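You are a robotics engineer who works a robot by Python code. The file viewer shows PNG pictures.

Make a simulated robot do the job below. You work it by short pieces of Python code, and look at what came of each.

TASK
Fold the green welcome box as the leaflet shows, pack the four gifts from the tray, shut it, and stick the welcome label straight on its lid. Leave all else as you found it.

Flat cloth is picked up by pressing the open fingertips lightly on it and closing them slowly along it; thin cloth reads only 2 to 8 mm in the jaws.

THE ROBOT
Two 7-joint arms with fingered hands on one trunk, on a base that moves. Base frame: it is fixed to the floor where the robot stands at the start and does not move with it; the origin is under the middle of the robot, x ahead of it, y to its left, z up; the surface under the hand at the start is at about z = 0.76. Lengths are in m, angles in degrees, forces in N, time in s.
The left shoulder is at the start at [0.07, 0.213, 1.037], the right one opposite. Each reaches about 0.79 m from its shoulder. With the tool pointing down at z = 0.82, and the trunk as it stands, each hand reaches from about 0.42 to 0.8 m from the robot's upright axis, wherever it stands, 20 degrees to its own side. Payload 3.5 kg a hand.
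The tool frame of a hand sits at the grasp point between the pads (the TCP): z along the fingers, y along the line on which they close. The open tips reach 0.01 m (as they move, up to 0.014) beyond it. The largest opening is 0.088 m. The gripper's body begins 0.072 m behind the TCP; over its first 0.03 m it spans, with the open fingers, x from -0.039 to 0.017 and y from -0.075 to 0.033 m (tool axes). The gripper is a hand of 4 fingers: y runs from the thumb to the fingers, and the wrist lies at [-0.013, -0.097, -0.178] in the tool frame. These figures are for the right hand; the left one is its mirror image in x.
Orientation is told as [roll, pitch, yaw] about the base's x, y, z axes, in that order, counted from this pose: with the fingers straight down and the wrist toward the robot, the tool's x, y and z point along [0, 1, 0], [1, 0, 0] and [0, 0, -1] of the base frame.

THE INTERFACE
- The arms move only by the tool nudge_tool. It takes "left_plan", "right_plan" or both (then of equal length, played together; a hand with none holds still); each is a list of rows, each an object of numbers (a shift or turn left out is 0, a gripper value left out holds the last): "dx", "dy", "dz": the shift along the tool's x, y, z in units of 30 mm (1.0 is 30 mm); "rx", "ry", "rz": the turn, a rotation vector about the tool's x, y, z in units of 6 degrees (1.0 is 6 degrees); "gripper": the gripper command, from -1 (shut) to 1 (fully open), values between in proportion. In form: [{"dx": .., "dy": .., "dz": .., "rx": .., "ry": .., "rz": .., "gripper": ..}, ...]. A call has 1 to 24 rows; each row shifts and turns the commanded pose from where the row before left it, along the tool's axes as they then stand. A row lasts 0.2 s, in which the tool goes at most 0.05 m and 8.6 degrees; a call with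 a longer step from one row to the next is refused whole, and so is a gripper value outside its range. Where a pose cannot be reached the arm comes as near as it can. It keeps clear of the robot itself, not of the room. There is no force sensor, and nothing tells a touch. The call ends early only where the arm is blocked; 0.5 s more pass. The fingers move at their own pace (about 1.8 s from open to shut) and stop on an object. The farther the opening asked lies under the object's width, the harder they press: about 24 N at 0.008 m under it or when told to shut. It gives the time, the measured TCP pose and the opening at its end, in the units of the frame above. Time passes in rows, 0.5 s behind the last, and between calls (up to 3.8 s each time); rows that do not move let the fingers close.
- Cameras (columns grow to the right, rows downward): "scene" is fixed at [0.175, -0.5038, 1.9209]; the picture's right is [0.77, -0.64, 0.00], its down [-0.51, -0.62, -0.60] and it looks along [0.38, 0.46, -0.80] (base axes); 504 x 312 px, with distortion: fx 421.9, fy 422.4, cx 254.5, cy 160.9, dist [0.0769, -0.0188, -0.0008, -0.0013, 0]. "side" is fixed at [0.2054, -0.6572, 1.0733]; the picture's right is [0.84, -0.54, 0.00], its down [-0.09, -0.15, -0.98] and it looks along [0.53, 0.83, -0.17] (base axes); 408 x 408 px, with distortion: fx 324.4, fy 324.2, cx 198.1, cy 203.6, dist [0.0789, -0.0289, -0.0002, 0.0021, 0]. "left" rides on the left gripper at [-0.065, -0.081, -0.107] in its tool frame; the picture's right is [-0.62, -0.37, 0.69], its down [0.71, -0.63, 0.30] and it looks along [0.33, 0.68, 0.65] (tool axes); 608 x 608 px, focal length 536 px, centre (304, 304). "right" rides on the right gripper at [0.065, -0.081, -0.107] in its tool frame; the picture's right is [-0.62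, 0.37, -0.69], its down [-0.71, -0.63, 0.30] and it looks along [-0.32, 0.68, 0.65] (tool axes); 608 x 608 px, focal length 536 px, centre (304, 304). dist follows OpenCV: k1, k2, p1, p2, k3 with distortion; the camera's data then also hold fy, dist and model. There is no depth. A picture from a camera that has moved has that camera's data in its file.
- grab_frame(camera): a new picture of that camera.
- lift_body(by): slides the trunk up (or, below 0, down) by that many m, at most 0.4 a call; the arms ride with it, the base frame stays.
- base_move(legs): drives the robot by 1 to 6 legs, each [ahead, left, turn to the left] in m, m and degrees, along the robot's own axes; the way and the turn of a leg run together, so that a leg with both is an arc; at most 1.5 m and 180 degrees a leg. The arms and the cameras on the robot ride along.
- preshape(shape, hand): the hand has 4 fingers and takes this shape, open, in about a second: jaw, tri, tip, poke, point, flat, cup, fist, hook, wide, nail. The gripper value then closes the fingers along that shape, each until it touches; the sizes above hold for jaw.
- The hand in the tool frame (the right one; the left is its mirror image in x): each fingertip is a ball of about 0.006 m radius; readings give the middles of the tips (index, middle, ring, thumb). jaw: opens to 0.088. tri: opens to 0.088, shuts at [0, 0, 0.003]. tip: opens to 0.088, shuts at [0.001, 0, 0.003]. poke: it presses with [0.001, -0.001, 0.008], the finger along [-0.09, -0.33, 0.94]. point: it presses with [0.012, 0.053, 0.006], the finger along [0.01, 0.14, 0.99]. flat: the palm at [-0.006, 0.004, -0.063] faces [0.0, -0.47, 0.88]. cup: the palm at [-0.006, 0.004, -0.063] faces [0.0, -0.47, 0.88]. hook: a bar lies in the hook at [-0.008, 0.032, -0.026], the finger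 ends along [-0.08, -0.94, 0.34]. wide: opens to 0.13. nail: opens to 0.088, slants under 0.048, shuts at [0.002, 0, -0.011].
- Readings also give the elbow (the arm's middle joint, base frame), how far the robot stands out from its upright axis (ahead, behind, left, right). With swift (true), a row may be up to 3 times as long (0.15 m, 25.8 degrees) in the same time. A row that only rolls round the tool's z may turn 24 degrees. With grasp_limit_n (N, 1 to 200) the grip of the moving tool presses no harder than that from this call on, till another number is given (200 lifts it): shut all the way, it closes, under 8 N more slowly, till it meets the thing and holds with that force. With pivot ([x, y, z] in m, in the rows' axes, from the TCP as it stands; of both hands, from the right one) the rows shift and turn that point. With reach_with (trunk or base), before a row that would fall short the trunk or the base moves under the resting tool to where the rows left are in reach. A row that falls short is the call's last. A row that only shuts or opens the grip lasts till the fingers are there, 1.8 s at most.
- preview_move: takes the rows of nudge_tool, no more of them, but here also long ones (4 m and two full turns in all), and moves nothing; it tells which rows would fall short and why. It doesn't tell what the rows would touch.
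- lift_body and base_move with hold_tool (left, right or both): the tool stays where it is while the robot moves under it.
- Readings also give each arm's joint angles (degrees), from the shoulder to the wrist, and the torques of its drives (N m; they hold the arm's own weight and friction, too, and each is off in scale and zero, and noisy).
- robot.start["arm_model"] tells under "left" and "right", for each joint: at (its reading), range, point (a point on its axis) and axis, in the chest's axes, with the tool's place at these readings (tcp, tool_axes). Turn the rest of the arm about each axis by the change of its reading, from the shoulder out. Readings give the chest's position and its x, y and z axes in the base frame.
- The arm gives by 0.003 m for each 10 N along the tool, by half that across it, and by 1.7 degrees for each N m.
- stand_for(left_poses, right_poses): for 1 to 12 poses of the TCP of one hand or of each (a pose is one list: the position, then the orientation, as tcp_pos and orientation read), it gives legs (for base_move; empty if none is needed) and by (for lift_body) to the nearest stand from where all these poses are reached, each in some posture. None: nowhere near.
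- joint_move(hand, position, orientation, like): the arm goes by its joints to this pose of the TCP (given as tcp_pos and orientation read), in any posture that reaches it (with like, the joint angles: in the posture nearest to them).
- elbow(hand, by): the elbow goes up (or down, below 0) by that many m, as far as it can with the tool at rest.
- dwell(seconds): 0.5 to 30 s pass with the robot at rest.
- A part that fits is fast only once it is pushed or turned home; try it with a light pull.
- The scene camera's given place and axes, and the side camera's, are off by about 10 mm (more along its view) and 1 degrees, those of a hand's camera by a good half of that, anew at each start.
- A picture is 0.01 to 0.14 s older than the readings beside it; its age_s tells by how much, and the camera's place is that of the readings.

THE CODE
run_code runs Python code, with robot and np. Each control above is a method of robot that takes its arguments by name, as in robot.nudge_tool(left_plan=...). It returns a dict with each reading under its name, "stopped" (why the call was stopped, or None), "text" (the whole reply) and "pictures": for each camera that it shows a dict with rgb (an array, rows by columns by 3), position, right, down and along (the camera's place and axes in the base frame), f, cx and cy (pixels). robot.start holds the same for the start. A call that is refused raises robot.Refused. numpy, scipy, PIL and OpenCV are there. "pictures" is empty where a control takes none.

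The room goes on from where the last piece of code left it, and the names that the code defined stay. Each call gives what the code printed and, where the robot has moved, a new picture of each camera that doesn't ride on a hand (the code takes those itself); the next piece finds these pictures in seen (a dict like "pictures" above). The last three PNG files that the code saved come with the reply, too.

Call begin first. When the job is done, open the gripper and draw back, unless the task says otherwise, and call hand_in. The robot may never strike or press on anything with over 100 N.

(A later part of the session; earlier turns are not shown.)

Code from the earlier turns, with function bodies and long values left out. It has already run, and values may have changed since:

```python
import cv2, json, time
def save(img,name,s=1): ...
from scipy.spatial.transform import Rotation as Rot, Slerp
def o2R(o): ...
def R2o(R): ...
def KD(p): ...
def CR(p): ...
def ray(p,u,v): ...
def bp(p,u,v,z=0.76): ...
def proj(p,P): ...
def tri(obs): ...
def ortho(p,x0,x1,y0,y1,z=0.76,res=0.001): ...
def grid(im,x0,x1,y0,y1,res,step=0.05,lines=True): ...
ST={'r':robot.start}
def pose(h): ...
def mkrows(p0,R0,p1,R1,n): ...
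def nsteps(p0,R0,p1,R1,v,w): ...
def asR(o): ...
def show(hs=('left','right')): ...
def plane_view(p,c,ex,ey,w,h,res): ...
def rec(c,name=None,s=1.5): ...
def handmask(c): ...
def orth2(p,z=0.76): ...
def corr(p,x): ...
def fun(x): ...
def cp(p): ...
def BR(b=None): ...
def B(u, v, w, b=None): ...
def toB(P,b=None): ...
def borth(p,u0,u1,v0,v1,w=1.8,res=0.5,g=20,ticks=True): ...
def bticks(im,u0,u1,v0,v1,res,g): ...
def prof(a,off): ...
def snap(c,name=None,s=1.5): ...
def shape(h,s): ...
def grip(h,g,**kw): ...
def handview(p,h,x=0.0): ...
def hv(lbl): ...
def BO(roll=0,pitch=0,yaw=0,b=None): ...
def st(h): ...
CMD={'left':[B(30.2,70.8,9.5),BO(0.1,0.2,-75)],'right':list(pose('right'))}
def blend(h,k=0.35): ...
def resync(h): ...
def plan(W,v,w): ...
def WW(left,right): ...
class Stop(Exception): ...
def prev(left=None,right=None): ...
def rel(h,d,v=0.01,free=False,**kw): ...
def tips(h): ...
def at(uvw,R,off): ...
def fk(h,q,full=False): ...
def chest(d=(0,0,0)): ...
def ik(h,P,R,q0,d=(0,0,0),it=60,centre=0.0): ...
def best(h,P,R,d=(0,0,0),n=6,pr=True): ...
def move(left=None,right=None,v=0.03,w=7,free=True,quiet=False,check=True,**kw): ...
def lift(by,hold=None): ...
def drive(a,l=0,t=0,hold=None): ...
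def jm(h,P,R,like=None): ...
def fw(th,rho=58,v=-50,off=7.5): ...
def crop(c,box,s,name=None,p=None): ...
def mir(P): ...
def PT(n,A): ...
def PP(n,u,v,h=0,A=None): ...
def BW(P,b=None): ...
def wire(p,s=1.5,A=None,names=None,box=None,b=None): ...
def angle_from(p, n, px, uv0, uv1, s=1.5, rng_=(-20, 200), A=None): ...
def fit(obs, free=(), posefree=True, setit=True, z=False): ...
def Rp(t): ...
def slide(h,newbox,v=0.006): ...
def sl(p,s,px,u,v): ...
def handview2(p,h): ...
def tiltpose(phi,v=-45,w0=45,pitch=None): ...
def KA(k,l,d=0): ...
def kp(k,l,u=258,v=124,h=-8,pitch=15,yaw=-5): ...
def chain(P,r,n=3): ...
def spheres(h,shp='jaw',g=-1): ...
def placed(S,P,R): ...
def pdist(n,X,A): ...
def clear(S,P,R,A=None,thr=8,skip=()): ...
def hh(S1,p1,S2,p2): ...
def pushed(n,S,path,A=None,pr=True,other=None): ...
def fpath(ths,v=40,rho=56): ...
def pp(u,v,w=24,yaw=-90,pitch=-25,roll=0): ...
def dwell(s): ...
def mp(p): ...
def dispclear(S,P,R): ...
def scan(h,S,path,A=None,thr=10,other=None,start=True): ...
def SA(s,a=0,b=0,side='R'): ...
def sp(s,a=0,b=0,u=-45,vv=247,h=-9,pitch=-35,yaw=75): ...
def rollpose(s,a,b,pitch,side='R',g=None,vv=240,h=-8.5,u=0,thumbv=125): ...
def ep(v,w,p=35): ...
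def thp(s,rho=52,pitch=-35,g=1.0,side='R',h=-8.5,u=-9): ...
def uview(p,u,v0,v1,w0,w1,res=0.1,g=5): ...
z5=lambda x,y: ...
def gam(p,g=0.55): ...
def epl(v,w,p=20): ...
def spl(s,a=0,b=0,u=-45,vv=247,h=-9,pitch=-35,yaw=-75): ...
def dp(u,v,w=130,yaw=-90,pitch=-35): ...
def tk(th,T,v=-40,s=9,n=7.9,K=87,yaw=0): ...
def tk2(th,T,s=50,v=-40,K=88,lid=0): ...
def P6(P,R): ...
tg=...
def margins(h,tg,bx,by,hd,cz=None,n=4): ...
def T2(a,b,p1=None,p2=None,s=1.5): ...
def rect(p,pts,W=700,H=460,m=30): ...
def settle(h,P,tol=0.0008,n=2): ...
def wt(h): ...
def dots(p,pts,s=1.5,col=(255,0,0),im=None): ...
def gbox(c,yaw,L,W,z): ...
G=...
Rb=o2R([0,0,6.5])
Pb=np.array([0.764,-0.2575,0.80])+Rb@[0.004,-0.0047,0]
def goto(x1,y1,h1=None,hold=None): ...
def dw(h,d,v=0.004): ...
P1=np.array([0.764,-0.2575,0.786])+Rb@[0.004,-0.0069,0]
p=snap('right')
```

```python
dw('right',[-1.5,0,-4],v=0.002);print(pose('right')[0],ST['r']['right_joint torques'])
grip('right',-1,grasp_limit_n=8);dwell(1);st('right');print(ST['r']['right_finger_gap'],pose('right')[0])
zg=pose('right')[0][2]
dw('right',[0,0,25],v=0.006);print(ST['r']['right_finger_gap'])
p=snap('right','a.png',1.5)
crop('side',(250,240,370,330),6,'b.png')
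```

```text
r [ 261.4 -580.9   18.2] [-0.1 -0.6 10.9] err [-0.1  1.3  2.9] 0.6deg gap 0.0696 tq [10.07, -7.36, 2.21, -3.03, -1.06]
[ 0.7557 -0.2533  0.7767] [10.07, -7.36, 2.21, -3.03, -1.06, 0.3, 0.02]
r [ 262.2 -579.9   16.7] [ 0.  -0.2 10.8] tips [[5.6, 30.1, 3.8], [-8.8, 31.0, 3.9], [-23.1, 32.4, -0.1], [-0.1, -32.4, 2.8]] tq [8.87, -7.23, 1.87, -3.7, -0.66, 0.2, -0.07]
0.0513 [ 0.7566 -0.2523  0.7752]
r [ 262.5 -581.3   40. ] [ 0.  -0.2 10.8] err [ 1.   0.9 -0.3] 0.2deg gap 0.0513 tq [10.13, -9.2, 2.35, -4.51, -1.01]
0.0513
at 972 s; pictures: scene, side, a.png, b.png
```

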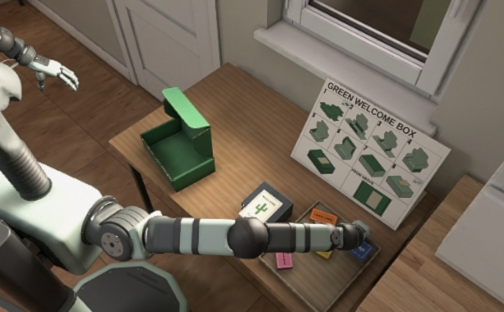

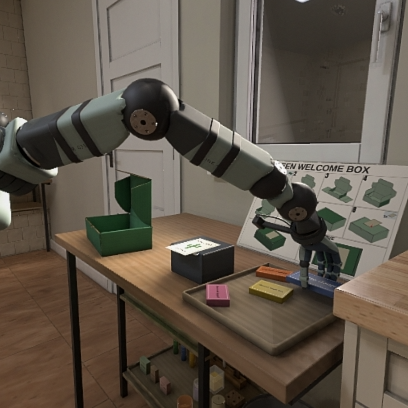

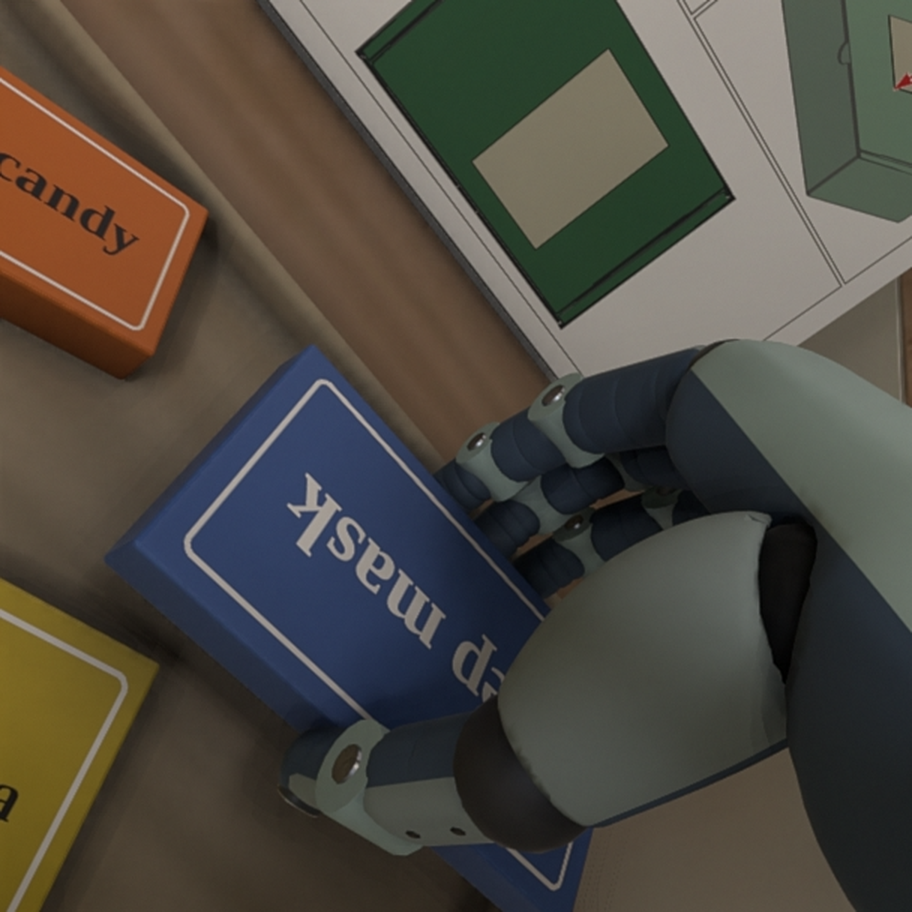

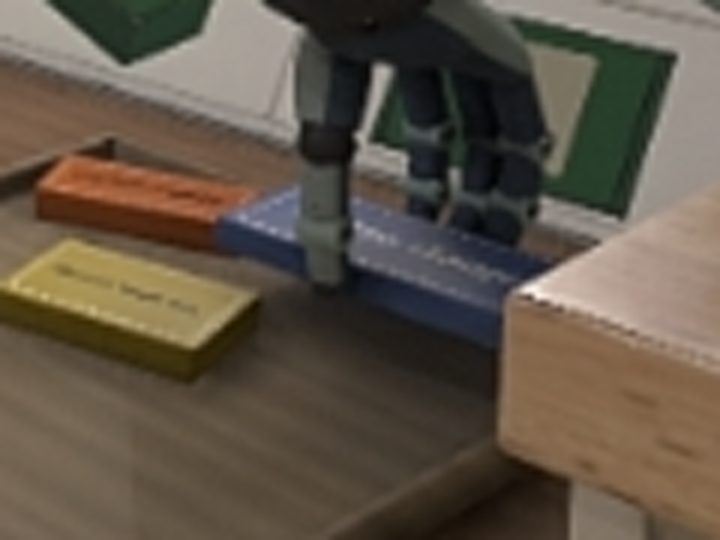

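```python
move(right=[(CMD['right'][0]+[-0.01,0,0.07],Rb),(np.array([0.70,-0.12,0.905]),o2R([0,0,10])),(np.array([0.64,0.03,0.905]),o2R([0,0,10]))],v=0.025)
print(ST['r']['right_joint angles'],ST['r']['right_finger_gap'])
for a in [(0.06,0.29,25),(0.05,0.30,15),(0.05,0.33,10)]: margins('right',{'boxL':tg['boxL'],'boxR':tg['boxR'],'up':(B(-45,20,120),BO()),'mid':(B(-45,-150,130),BO(0,0,10))},*a)
```

```text
r [ 124.7 -301.5  146.3] [ 0.  -0.1 14.3] err [-0.8  5.3 -0.2] 0.1deg gap 0.0497 tq [12.16, -1.6, -1.05, -4.17, -0.46]
[158.6, 2.5, -37.5, 128.3, -21.8, 4.0, -12.2] 0.0497
0.06 0.29 25 None {'boxL': 23, 'boxR': 13, 'up': 16, 'mid': None}
0.05 0.3 15 None {'boxL': 19, 'boxR': 23, 'up': 21, 'mid': None}
0.05 0.33 10 None {'boxL': 19, 'boxR': 24, 'up': 21, 'mid': 0}
at 978 s; pictures: scene, side
```

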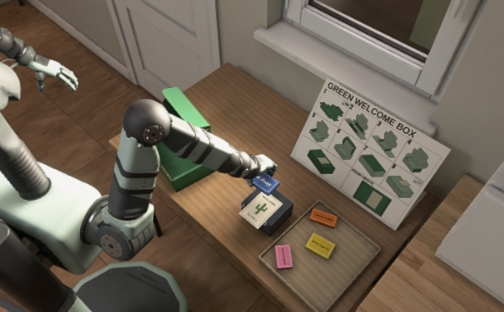

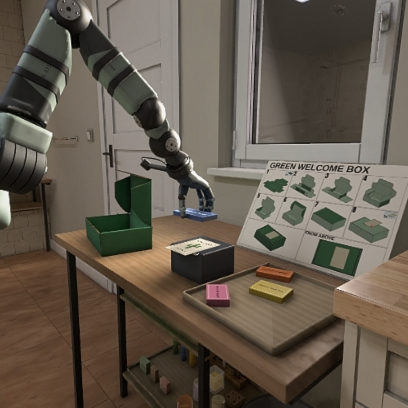

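```python
goto(0.089,0.192,0,hold='right')
print(ST['r']['right_joint angles'],ST['r']['right_finger_gap'],pose('right')[0],pose('left')[0])
p=snap('right','a.png',1.2)
```

```text
drive [0.0857, 0.1964, -0.1] None []
[148.9, -14.2, -11.3, 108.3, -21.8, -2.6, 2.4] 0.0492 [0.6415 0.0325 0.9045] [0.5037 0.5165 0.9784]
at 984 s; pictures: scene, side, a.png
```

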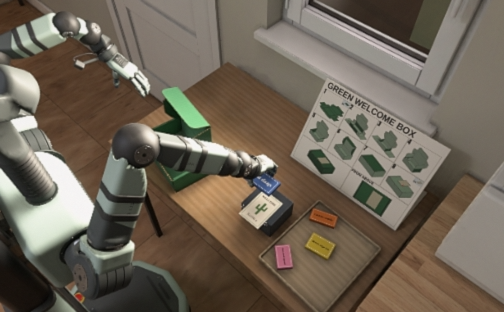

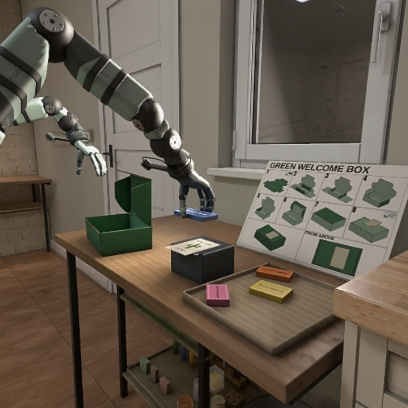

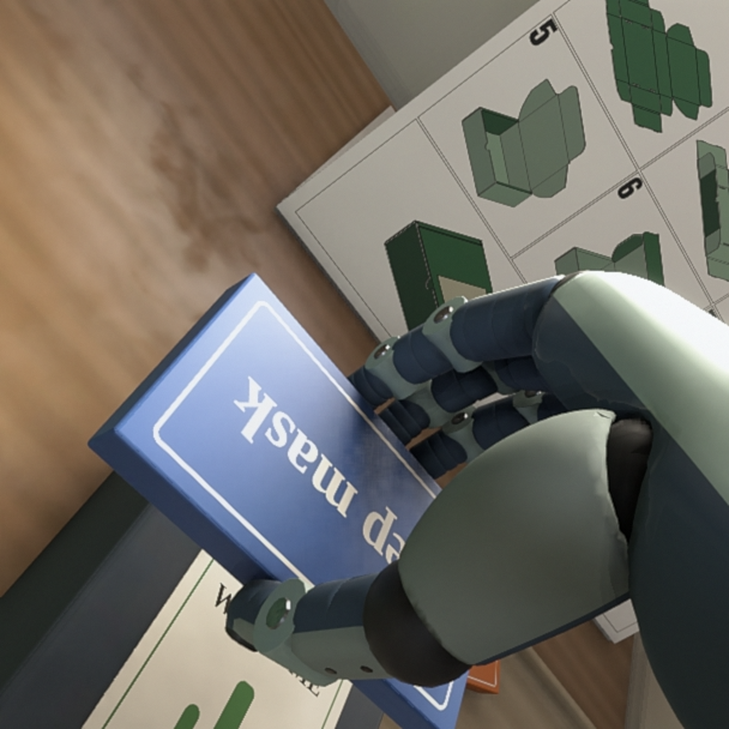

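```python
move(right=(np.array([0.62,0.03,0.90]),BO(0,0,0)),v=0.02)
r=robot.base_move(legs=[[-0.145,0,0],[0,0.30,0]]);ST['r']=r;resync('left');resync('right');print(r['robot x, y, heading'],r['stopped'])
st('right');print(ST['r']['right_joint angles'],ST['r']['right_finger_gap'],pose('left')[0])
p=snap('right');save(wire(p,1.5),'a.png',1)
```

```text
r [ 102.4 -310.8  140.9] [-0.1  0.   0.1] err [-3.1 -2.6 -0.6] 0.1deg gap 0.0492 tq [16.29, 2.6, -1.26, -3.91, 0.12]
[-0.0567, 0.4959, 0.1] None
r [-60.6 -20.2 141.9] [-0.1 -0.   0.3] tips [[6.6, 30.0, 4.0], [-10.1, 31.9, 3.1], [-23.7, 31.8, 1.0], [-0.2, -31.8, 1.8]] tq [16.65, 3.11, -1.91, -4.24, 0.09, 0.46, -0.01]
[153.2, -14.3, -2.9, 115.2, -6.5, -0.9, 14.8] 0.0492 [0.359  0.8206 0.9778]
at 992 s; pictures: scene, side, a.png
```

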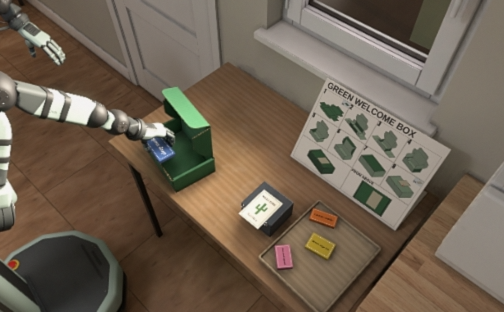

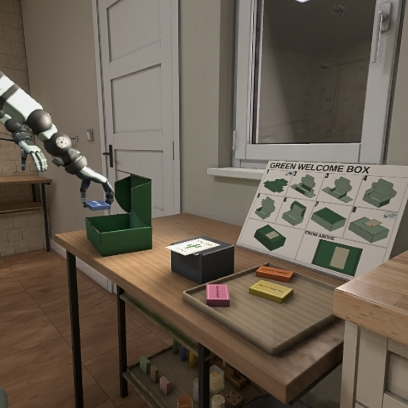

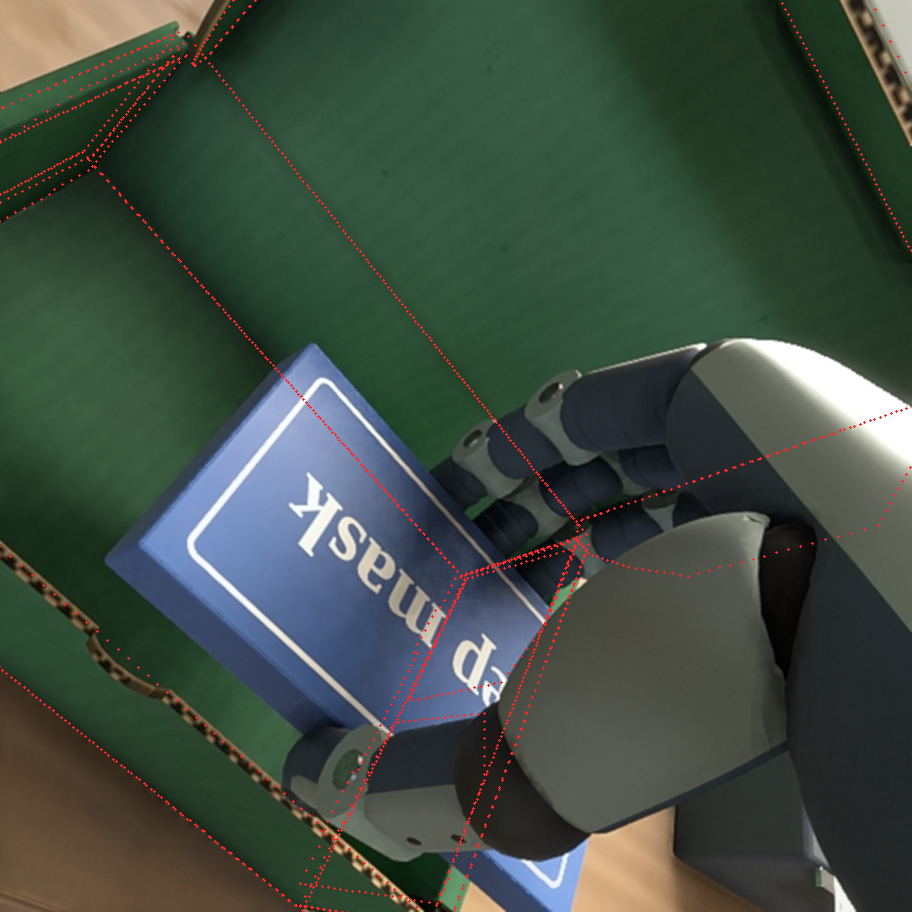

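```python
fit([(p,1.5,(92,633),'F',(-143,13)),(p,1.5,(163,690),'F',(-143,-13)),(p,1.5,(380,872),'F',(-143,-20),(-143,-112)),(p,1.5,(90,53),'SL',(-76,184.5,-1.2),(76,184.5,-1.2)),(p,1.5,(195,66),'DL',(146.5,104.5))])
P,R=pose('right')
for px in [(316,344),(140,540)]:
    X=bp(p,*((np.array(px)+.5)/1.5-.5),z=P[2]+0.002);print((R.T@(X-P)*1000).round(1))
Sg=spheres('right','jaw',0.3)
pth=[(B(-35,29,110),BO()),(B(-5,29,85),BO()),(B(0,29,24),BO())]
scan('right',Sg,pth,thr=25)
move(right=pth,v=0.015);settle('right',pth[-1][0])
p=snap('right');save(wire(p,1.5),'a.png',1)
```

```text
shift(box frame) [-0.9  0.9  0. ] a -3.5 {} res [ -4.2  -3.1   6.    7.3  -1.7  -2.3   4.4 -10.9]
[51.1 21.7 -2.1]
[ 50.7 -29.9  -2.1]
scan {'base/mid': (13.0, 2), 'table/mid': (15.0, 2)}
r [-0.6 29.6 23.7] [-0.1  0.   0.1] err [-0.6  0.6 -0.3] 0.1deg gap 0.0502 tq [22.49, 1.74, -0.18, -3.97, 0.07]
settled [ 0.2 -1.5 -0.3]
at 998 s; pictures: scene, side, a.png
```

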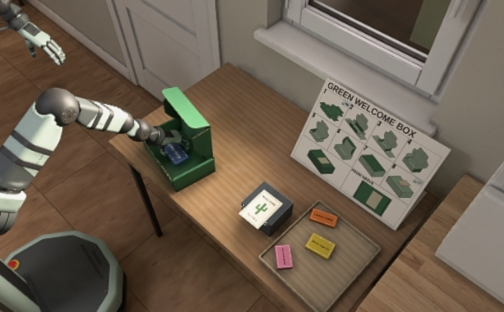

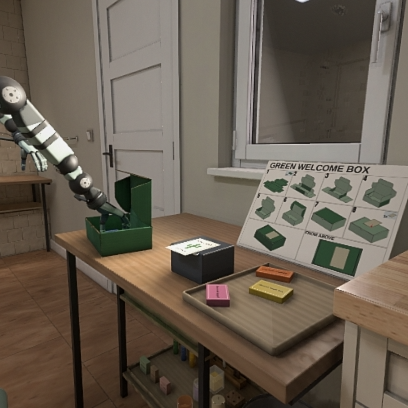

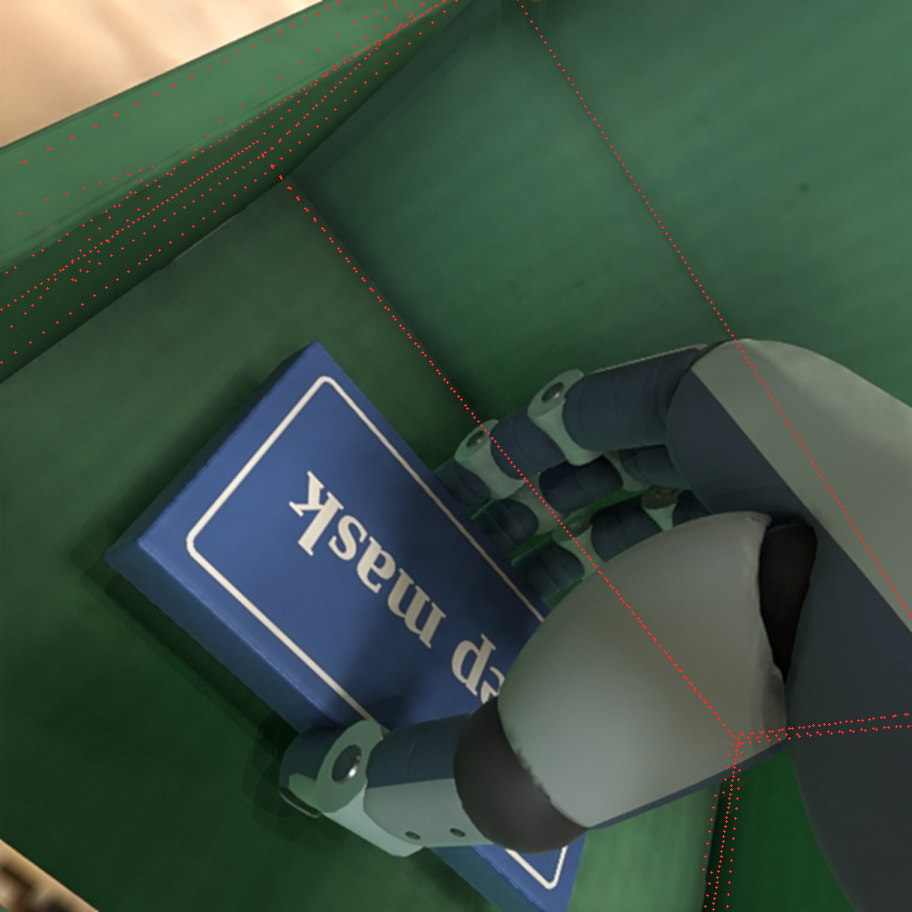

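```python
rel('right',[0,0,-9],v=0.003);rel('right',[0,0,-4],v=0.002)
grip('right',0.6);dwell(0.3)
rel('right',[0,0,20],v=0.006)
move(right=[(B(-5,25,85),BO()),(B(-55,-10,140),BO())],v=0.02)
p=snap('right');save(wire(p,1.5),'a.png',1)
```

```text
r [ 1.9 26.8 15.7] [-0.1  0.1  0.1] err [ 1.  -1.1 -0.1] 0.1deg gap 0.05 tq [22.92, 1.92, -0.14, -3.96, 0.18]
r [ 1.2 26.9 14.2] [-0.1 -0.1  0.1] err [ 0.2 -1.   2.4] 0.1deg gap 0.05 tq [18.77, 1.3, 0.32, -2.89, -0.2]
Traceback (most recent call last):
  File "code145", line 3, in <module>
    grip('right',0.6);dwell(0.3)
                      ~~~~~^^^^^
  File "code55", line 2, in dwell
    def dwell(s): ST['r']=robot.dwell(seconds=s)
                          ~~~~~~~~~~~^^^^^^^^^^^
Refused: 0.3 is not a number from 0.5 to 30
at 1004 s; pictures: scene, side
```

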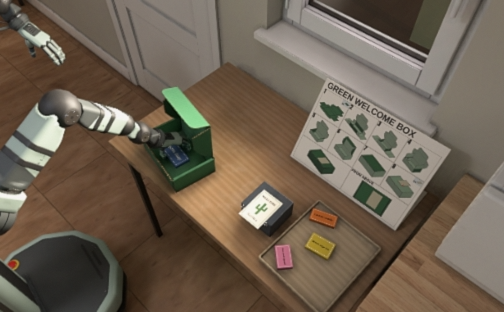

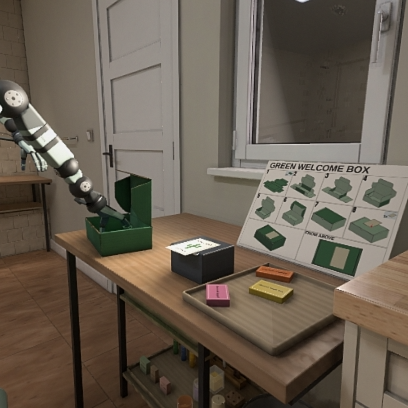

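```python
print(ST['r']['right_finger_gap'])
rel('right',[0,0,20],v=0.006)
move(right=[(B(-5,25,85),BO()),(B(-55,-10,140),BO())],v=0.02)
p=snap('right');save(wire(p,1.5),'a.png',1)
tg2={'yellow':([0.685,-0.203,0.777],o2R([0,0,18])),'orange':([0.7585,-0.142,0.777],o2R([0,0,28])),'pink':([0.565,-0.16,0.777],o2R([0,0,57])),'pinkb':([0.565,-0.16,0.777],o2R([0,0,-33])),'carry':([0.62,-0.12,0.9],o2R([0,0,-4]))}
for a in [(0.08,0.05,0),(0.08,0.1,0),(0.06,0.0,0)]: margins('right',tg2,*a)
```

```text
0.0702
r [ 1.  28.3 31.5] [-0.1  0.   0.1] err [ 0.1  0.4 -0.3] 0.1deg gap 0.0711 tq [22.21, 2.51, -0.05, -4.38, 0.06]
r [-57.5  -9.  139.9] [ 0.  -0.1  0.1] err [-2.5  1.  -0.1] 0.1deg gap 0.0711 tq [16.24, 1.44, 0.07, -4.5, 0.15]
0.08 0.05 0 None {'yellow': 47, 'orange': 38, 'pink': 38, 'pinkb': 26, 'carry': 30}
0.08 0.1 0 None {'yellow': 52, 'orange': 41, 'pink': 42, 'pinkb': 25, 'carry': 30}
0.06 0.0 0 None {'yellow': 50, 'orange': 38, 'pink': 41, 'pinkb': 27, 'carry': 31}
at 1010 s; pictures: scene, side, a.png
```

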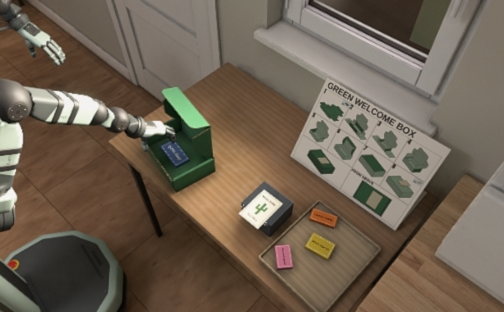

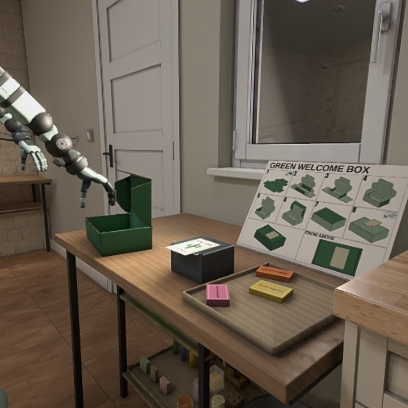

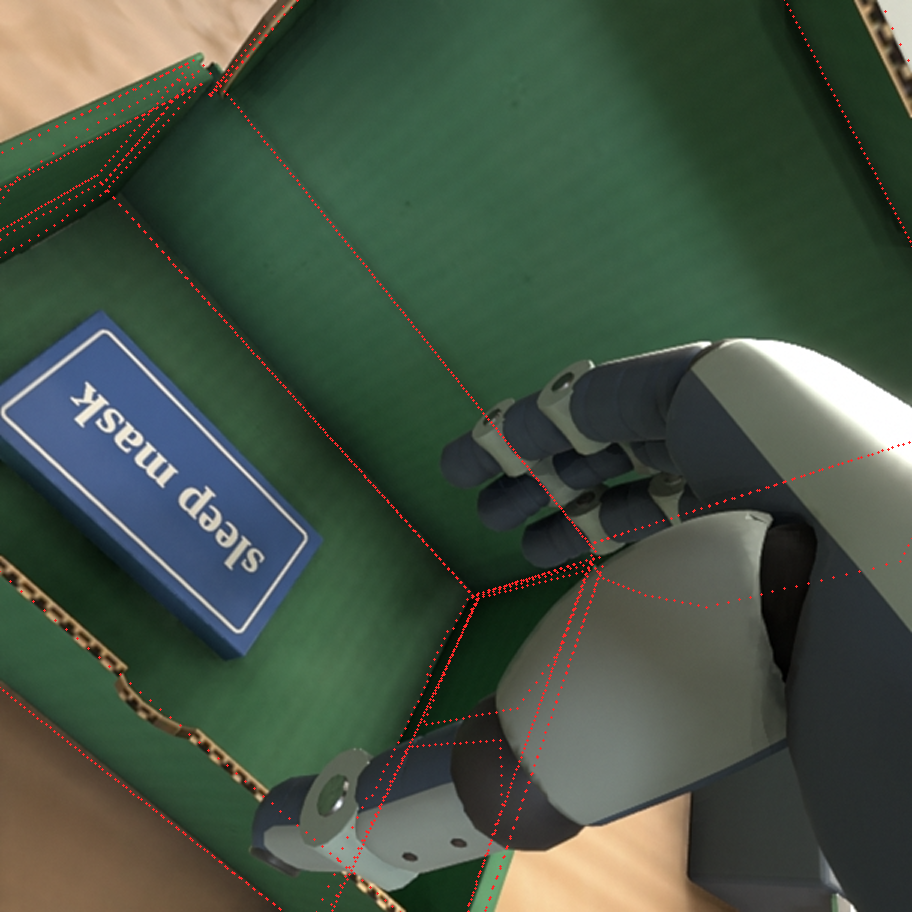

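```python
print([toB(bp(p,*((np.array(px)+.5)/1.5-.5),z=0.7585+0.014)).round() for px in [(103,311),(322,540),(243,650)]])
move(left=(pose('left')[0]+[-0.04,0.08,0.03],None),v=0.03)
def totray():
    x,y,hd=ST['r']['robot x, y, heading']
    r=robot.base_move(legs=[[0,0.07-y,0],[0.07-x,0,0]]);ST['r']=r;resync('left');resync('right');print(r['robot x, y, heading'],r['stopped'],pose('right')[0])
totray()
move(right=(np.array([0.545,-0.215,0.87]),o2R([0,10,40])),v=0.03)
g3=snap('right','a.png',1.5);print(ST['r']['right_joint angles'])
```

```text
[array([27., 77., 14.]), array([ 27., -32.,  14.]), array([-25., -31.,  14.])]
Traceback (most recent call last):
  File "code147", line 3, in <module>
    move(left=(pose('left')[0]+[-0.04,0.08,0.03],None),v=0.03)
    ~~~~^^^^^^^^^^^^^^^^^^^^^^^^^^^^^^^^^^^^^^^^^^^^^^^^^^^^^^
  File "code17", line 9, in move
    if 'fall short' in t: raise Stop('PREVIEW '+t[:420])
                          ^^^^^^^^^^^^^^^^^^^^^^^^^^^^^^
Stop: PREVIEW left hand would fall short: row 3, 4 (row 3: joint 1, 5 at its end (1 is at the shoulder); short by 0.004 m and 0.0 degrees; another posture of the arm reaches the last pose; with reach_with the robot looks for a place from which the rows are in reach)
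left fingertips at the last pose, as now bent (base frame): [[0.337, 0.851, 1.006], [0.35, 0.857, 1.005], [0.362, 0.864, 1.008], [0.292, 0.94, 1.007]]
at 1012 s; pictures: scene, side
```

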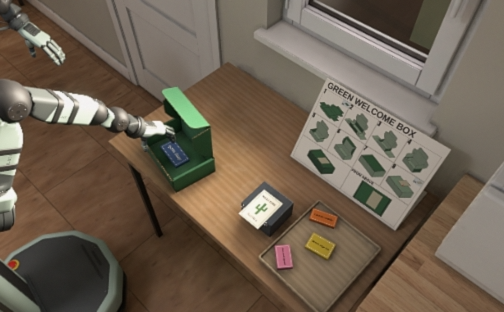

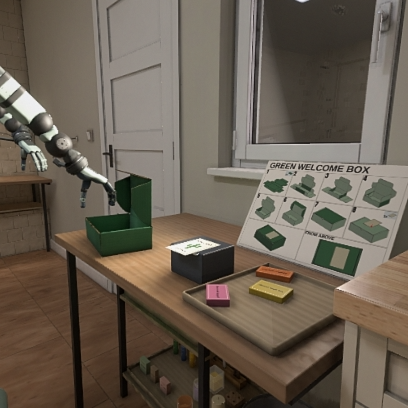

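```python
def totray():
    x,y,hd=ST['r']['robot x, y, heading']
    r=robot.base_move(legs=[[0,0.07-y,0],[0.07-x,0,0]]);ST['r']=r;resync('left');resync('right');print(r['robot x, y, heading'],r['stopped'],pose('right')[0])
move(left=(pose('left')[0]+[0.0,0.14,0.0],o2R([0,0,-35])),v=0.03)
totray()
move(right=(np.array([0.545,-0.215,0.87]),o2R([0,10,40])),v=0.03)
g3=snap('right','a.png',1.5);print(ST['r']['right_joint angles'])
```

```text
l [-212.2  596.5  221. ] [ -0.1   0.2 -31.5] err [ 3.  -4.2  1.6] 0.2deg gap 0.0804 tq [4.85, -10.08, 3.81, -0.72, -0.87]
[0.0701, 0.0664, -0.3] None [ 0.6038 -0.0898  0.8977]
r [  44.1 -559.8  111.9] [ 0.1  9.8 43.8] err [ 0.9 -0.4  0.4] 0.4deg gap 0.0711 tq [16.0, -2.19, 1.21, -4.25, -0.77]
[150.7, 18.6, -13.2, 110.1, -16.2, -22.8, -54.4]
at 1023 s; pictures: scene, side, a.png
```

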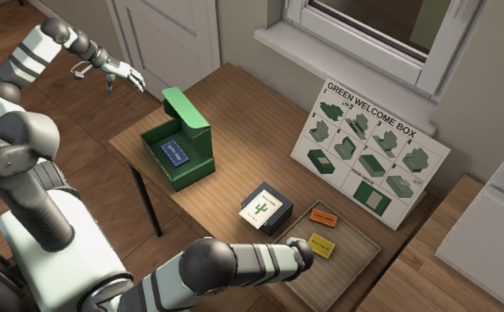

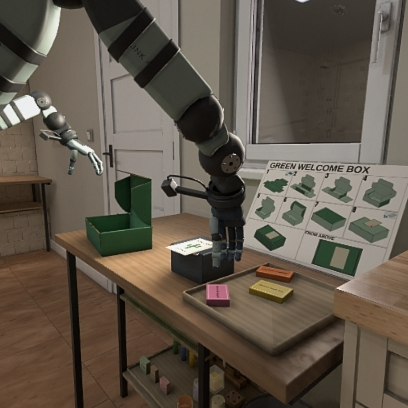

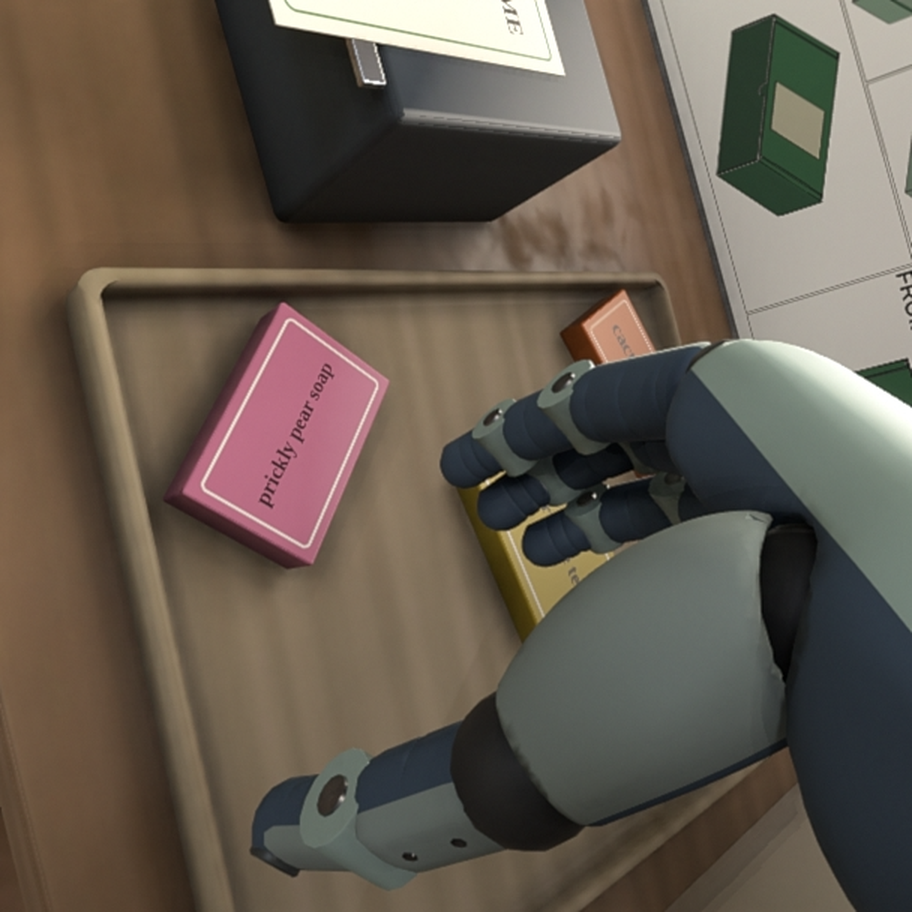

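```python
def BP(p,px,z,s=1.5): return bp(p,*((np.array(px)+.5)/s-.5),z=z)
X=np.array([BP(g3,px,0.781) for px in [(283,302),(389,382),(313,563),(184,496)]]);print(X.round(4),np.linalg.norm(np.roll(X,-1,0)-X,axis=1).round(4))
c=X.mean(0);d=(X[0]+X[1]-X[2]-X[3]);print(c,np.degrees(np.arctan2(d[1],d[0])))
print(BP(g3,(92,278),0.776),BP(g3,(660,275),0.776))
save(grid(ortho(g3,0.50,0.66,-0.24,-0.07,z=0.779,res=0.00025),0.50,0.66,-0.24,-0.07,0.00025,0.02,False),'a.png',1)
```

```text
[[ 0.5761 -0.1209  0.781 ]
 [ 0.6119 -0.1459  0.781 ]
 [ 0.5742 -0.2017  0.781 ]
 [ 0.5378 -0.1787  0.781 ]] [0.0437 0.0674 0.043  0.0693]
[ 0.575  -0.1618  0.781 ] 56.28343507490953
[ 0.5217 -0.1168  0.776 ] [ 0.7886 -0.0881  0.776 ]
at 1023 s; pictures: a.png
```

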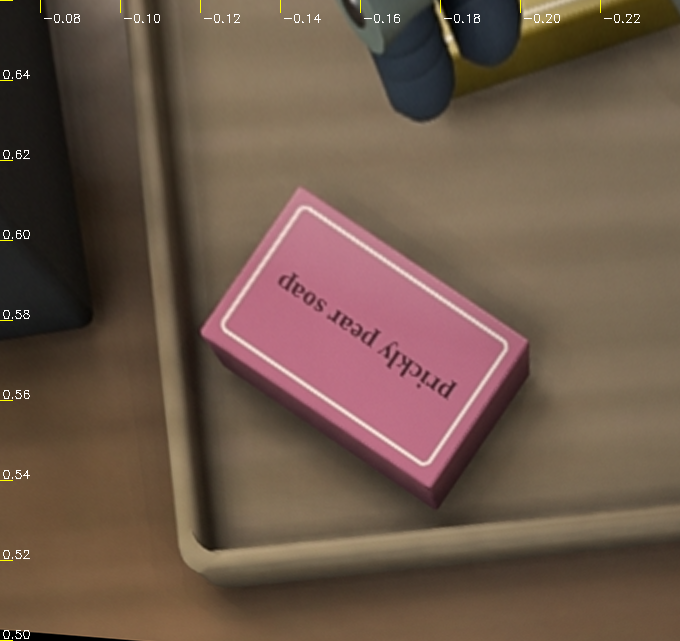

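```python
G['pink']=((0.575,-0.1618),56.3,0.043,0.068,0.781)
def hover(k,g,ox=0.0,oy=0.0,z=0.797):
    c,yaw,L,W,zt=G[k];R=o2R([0,0,yaw]);P=np.array([c[0],c[1],z])+R@[ox,oy,0]
    grip('right',g,grasp_limit_n=8)
    move(right=[(P+[0,0,0.05],R),(P,R)],v=0.02);settle('right',P)
    print(ST['r']['right_fingertips'],ST['r']['right_joint torques'])
    p=snap('right');im=dots(p,gbox(*G[k]));t=wt('right');t[:,2]=zt;save(dots(p,t,col=(0,255,255),im=im),'a.png',1)
hover('pink',0.8,0.0,-0.001)
```

```text
r [  67.4 -506.7   37.9] [ 0.1  0.2 60. ] err [-1.9 -1.4 -0.6] 0.3deg gap 0.0781 tq [20.37, -1.14, 1.59, -3.05, -1.21]
settled [ 1.4 -0.2  0.7]
[[0.0055, 0.045, 0.0032], [-0.0091, 0.0442, 0.0031], [-0.023, 0.0462, 0.0005], [0.0, -0.0464, 0.0021]] [18.66, -1.13, 1.09, -3.08, -1.3, 0.11, -0.01]
at 1029 s; pictures: scene, side, a.png
```

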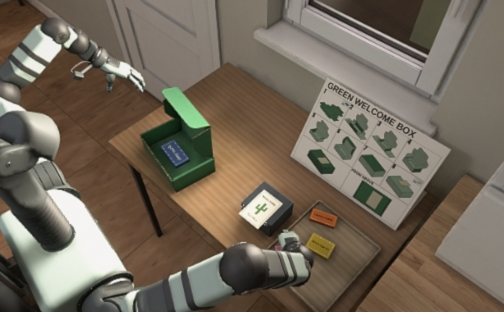

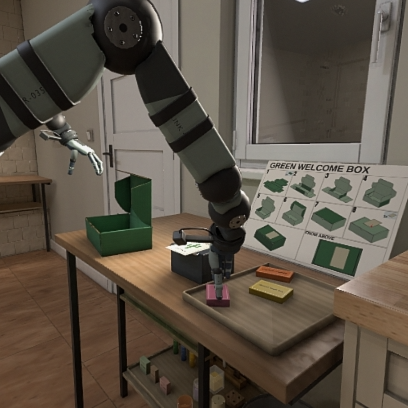

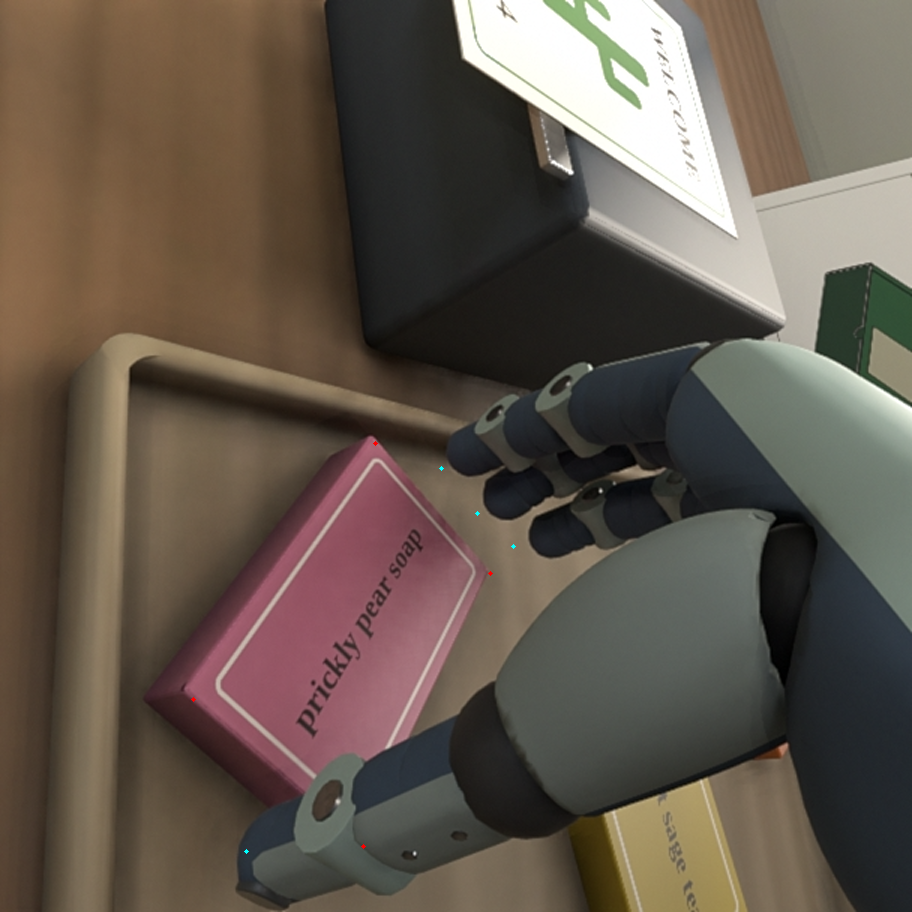

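```python
def take(zt=0.7765):
    dw('right',[0,0,(zt+0.005-pose('right')[0][2])*1000],v=0.005)
    dw('right',[0,0,(zt-pose('right')[0][2])*1000],v=0.002)
    grip('right',-1,grasp_limit_n=8);dwell(1);print('gap',ST['r']['right_finger_gap'],pose('right')[0],ST['r']['right_fingertips'])
    dw('right',[0,0,28],v=0.006);print(ST['r']['right_finger_gap'])
    return snap('right','a.png',1.5)
p=take()
```

```text
r [  71.8 -505.3   20.9] [ 0.1  0.2 59.8] err [ 0.8 -0.1 -0.9] 0.2deg gap 0.0781 tq [19.41, -1.03, 1.55, -3.39, -1.27]
r [  71.5 -504.7   20.7] [ 0.2  0.2 59.8] err [0.5 0.5 1.8] 0.2deg gap 0.0781 tq [19.29, -1.47, 1.75, -3.1, -1.3]
gap 0.0661 [ 0.5753 -0.1622  0.7786] [[0.0053, 0.0378, 0.0022], [-0.0088, 0.0389, 0.003], [-0.0239, 0.0331, 0.0003], [-0.0011, -0.04, 0.0024]]
r [  72.1 -504.    46.6] [ 0.2  0.2 59.8] err [ 1.1  1.2 -0.3] 0.2deg gap 0.0664 tq [19.57, -1.54, 1.34, -3.63, -1.29]
0.0664
at 1036 s; pictures: scene, side, a.png
```

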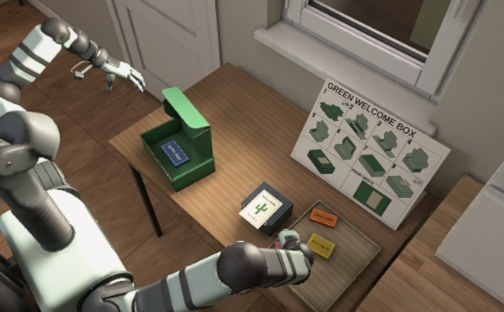

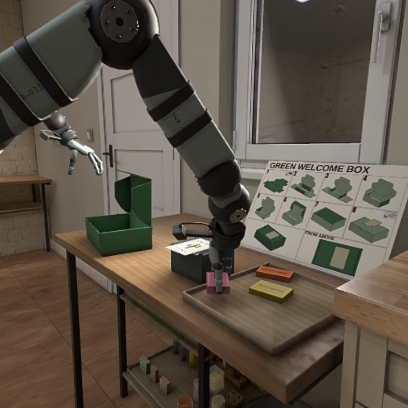

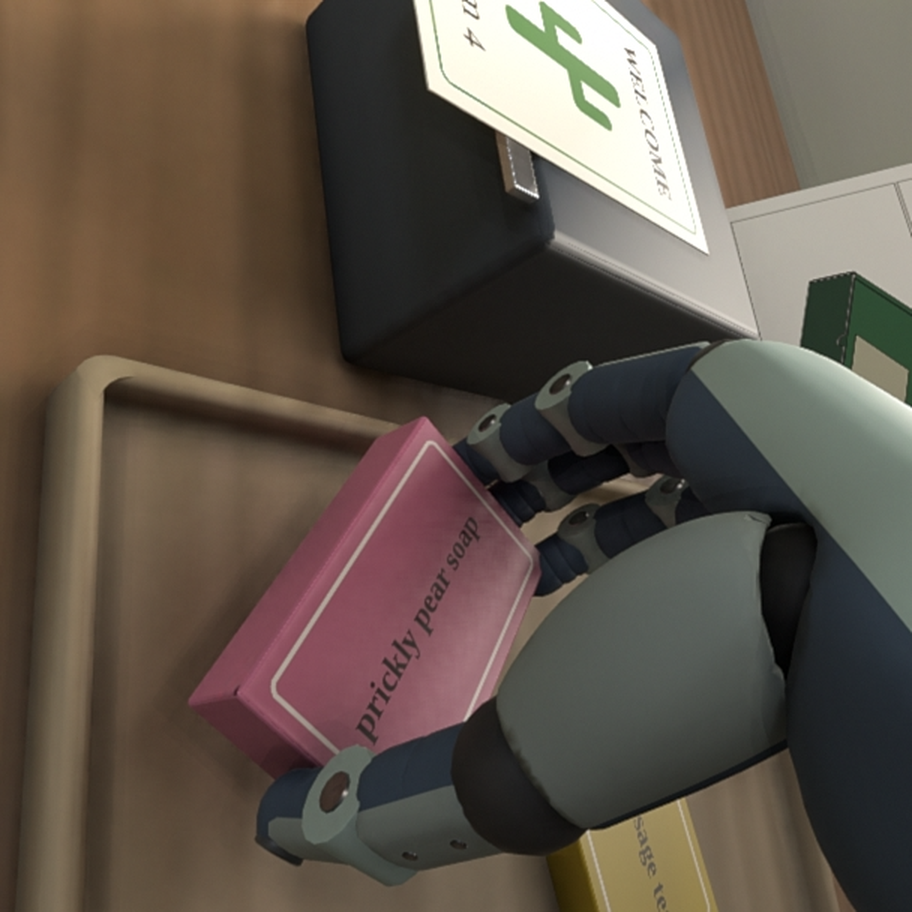

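```python
def tobox(vt):
    P=pose('right')[0]
    move(right=[(np.array([P[0],P[1],0.875]),None),(np.array([0.605,-0.11,0.90]),BO())],v=0.025,w=6)
    x,y,hd=ST['r']['robot x, y, heading'];T=B(-62,vt,0)-pose('right')[0]
    d=Rot.from_euler('z',-hd,degrees=True).apply([T[0],T[1],0])
    r=robot.base_move(legs=[[d[0],0,0],[0,d[1],0]]);ST['r']=r;resync('left');resync('right');print(r['robot x, y, heading'],r['stopped']);st('right');print(r['right_finger_gap'])
    p=snap('right');save(wire(p,1.5),'a.png',1);return p
p=tobox(-35)
```

```text
r [  98.7 -449.2  141.8] [-0.1 -0.1 -0.3] err [2.1 1.7 0.3] 0.3deg gap 0.0654 tq [16.79, 1.47, 0.3, -4.41, -0.13]
[-0.0632, 0.4903, -1.4] None
r [-60.7 -41.3 141.7] [ 0.  -0.1 -0.8] tips [[5.1, 37.9, 3.1], [-7.9, 39.0, 3.2], [-24.0, 32.8, 0.2], [-1.4, -39.5, 1.9]] tq [18.27, 0.78, 0.58, -4.99, 0.11, 0.42, -0.03]
0.0658
at 1046 s; pictures: scene, side, a.png
```

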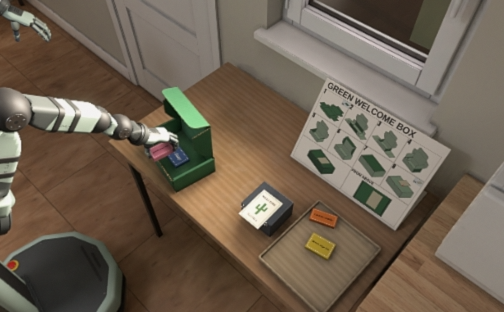

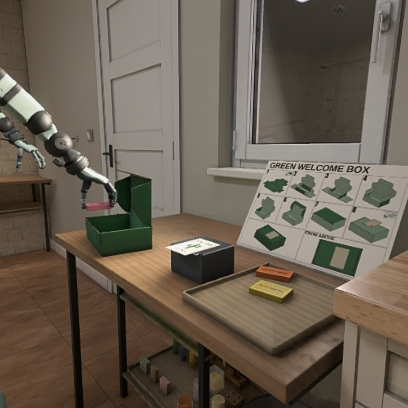

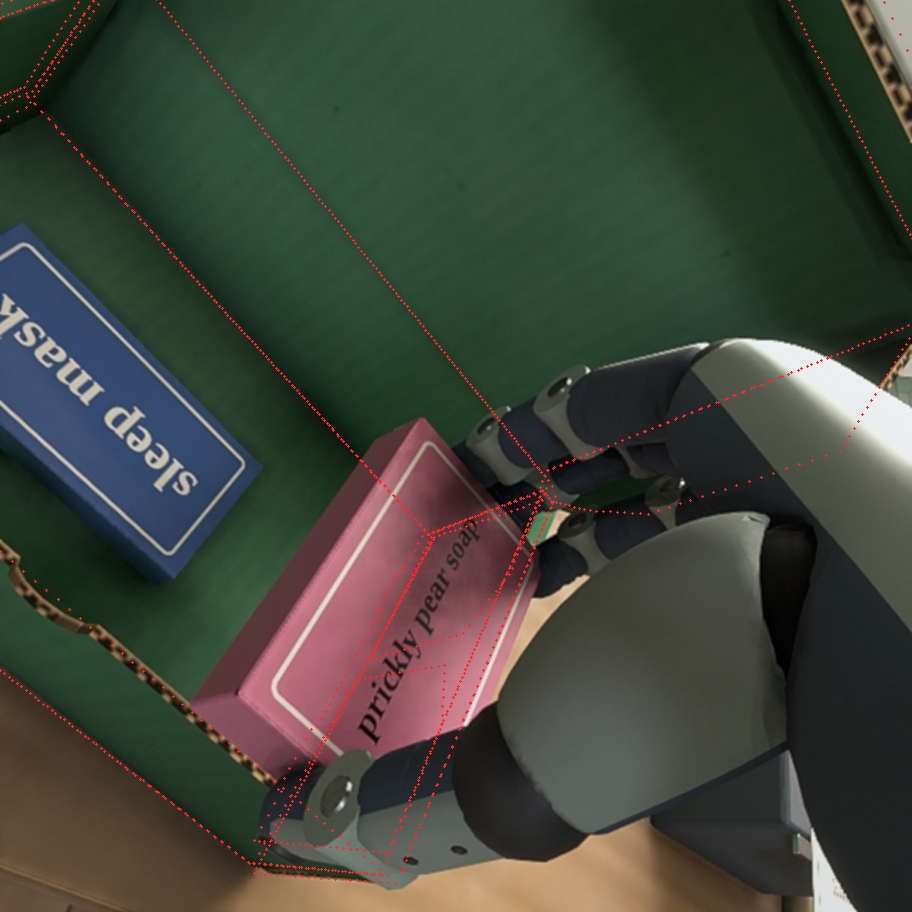

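```python
bl=np.array([toB(BP(p,px,0.7585+0.014)) for px in [(22,224),(262,466),(173,576)]]);print(bl.round(1))
P,R=pose('right');pk=np.array([R.T@(BP(p,px,P[2]+0.003)-P)*1000 for px in [(424,417),(240,696),(540,555)]]);print(pk.round(1))
vt=bl[1:,1].mean()-5-pk[:2,0].max();print(vt)
Sg=spheres('right','jaw',0.8)
pth=[(B(-40,vt+5,112),BO()),(B(-8,vt,90),BO()),(B(-3,vt,34),BO())]
scan('right',Sg,pth,thr=25)
move(right=pth,v=0.015);settle('right',pth[-1][0])
p=snap('right');save(wire(p,1.5),'a.png',1)
```

```text
[[ 25.6  75.9  14. ]
 [ 26.6 -31.5  14. ]
 [-26.9 -31.7  14. ]]
[[ 23.5  29.   -2.9]
 [ 23.2 -37.8  -3.1]
 [-17.   29.1  -2.9]]
-60.091363639543495
scan {'DR/ring': (5.0, 1), 'F/thumb': (16.0, 2), 'DR/palm': (-2.0, 2), 'eKR/ring': (21.0, 2), 'sR/ring': (17.0, 2), 'IR/ring': (17.0, 2), 'SR/ring': (24.0, 2), 'K/mid': (23.0, 2), 'base/mid': (23.0, 2)}
r [ -2.6 -60.9  34.3] [-0.4 -0.2 -0.2] err [ 0.4 -0.9  0.3] 0.5deg gap 0.0644 tq [23.0, 1.18, 0.4, -3.81, -0.08]
settled [ 0.3 -1.   0.2]
at 1051 s; pictures: scene, side, a.png
```

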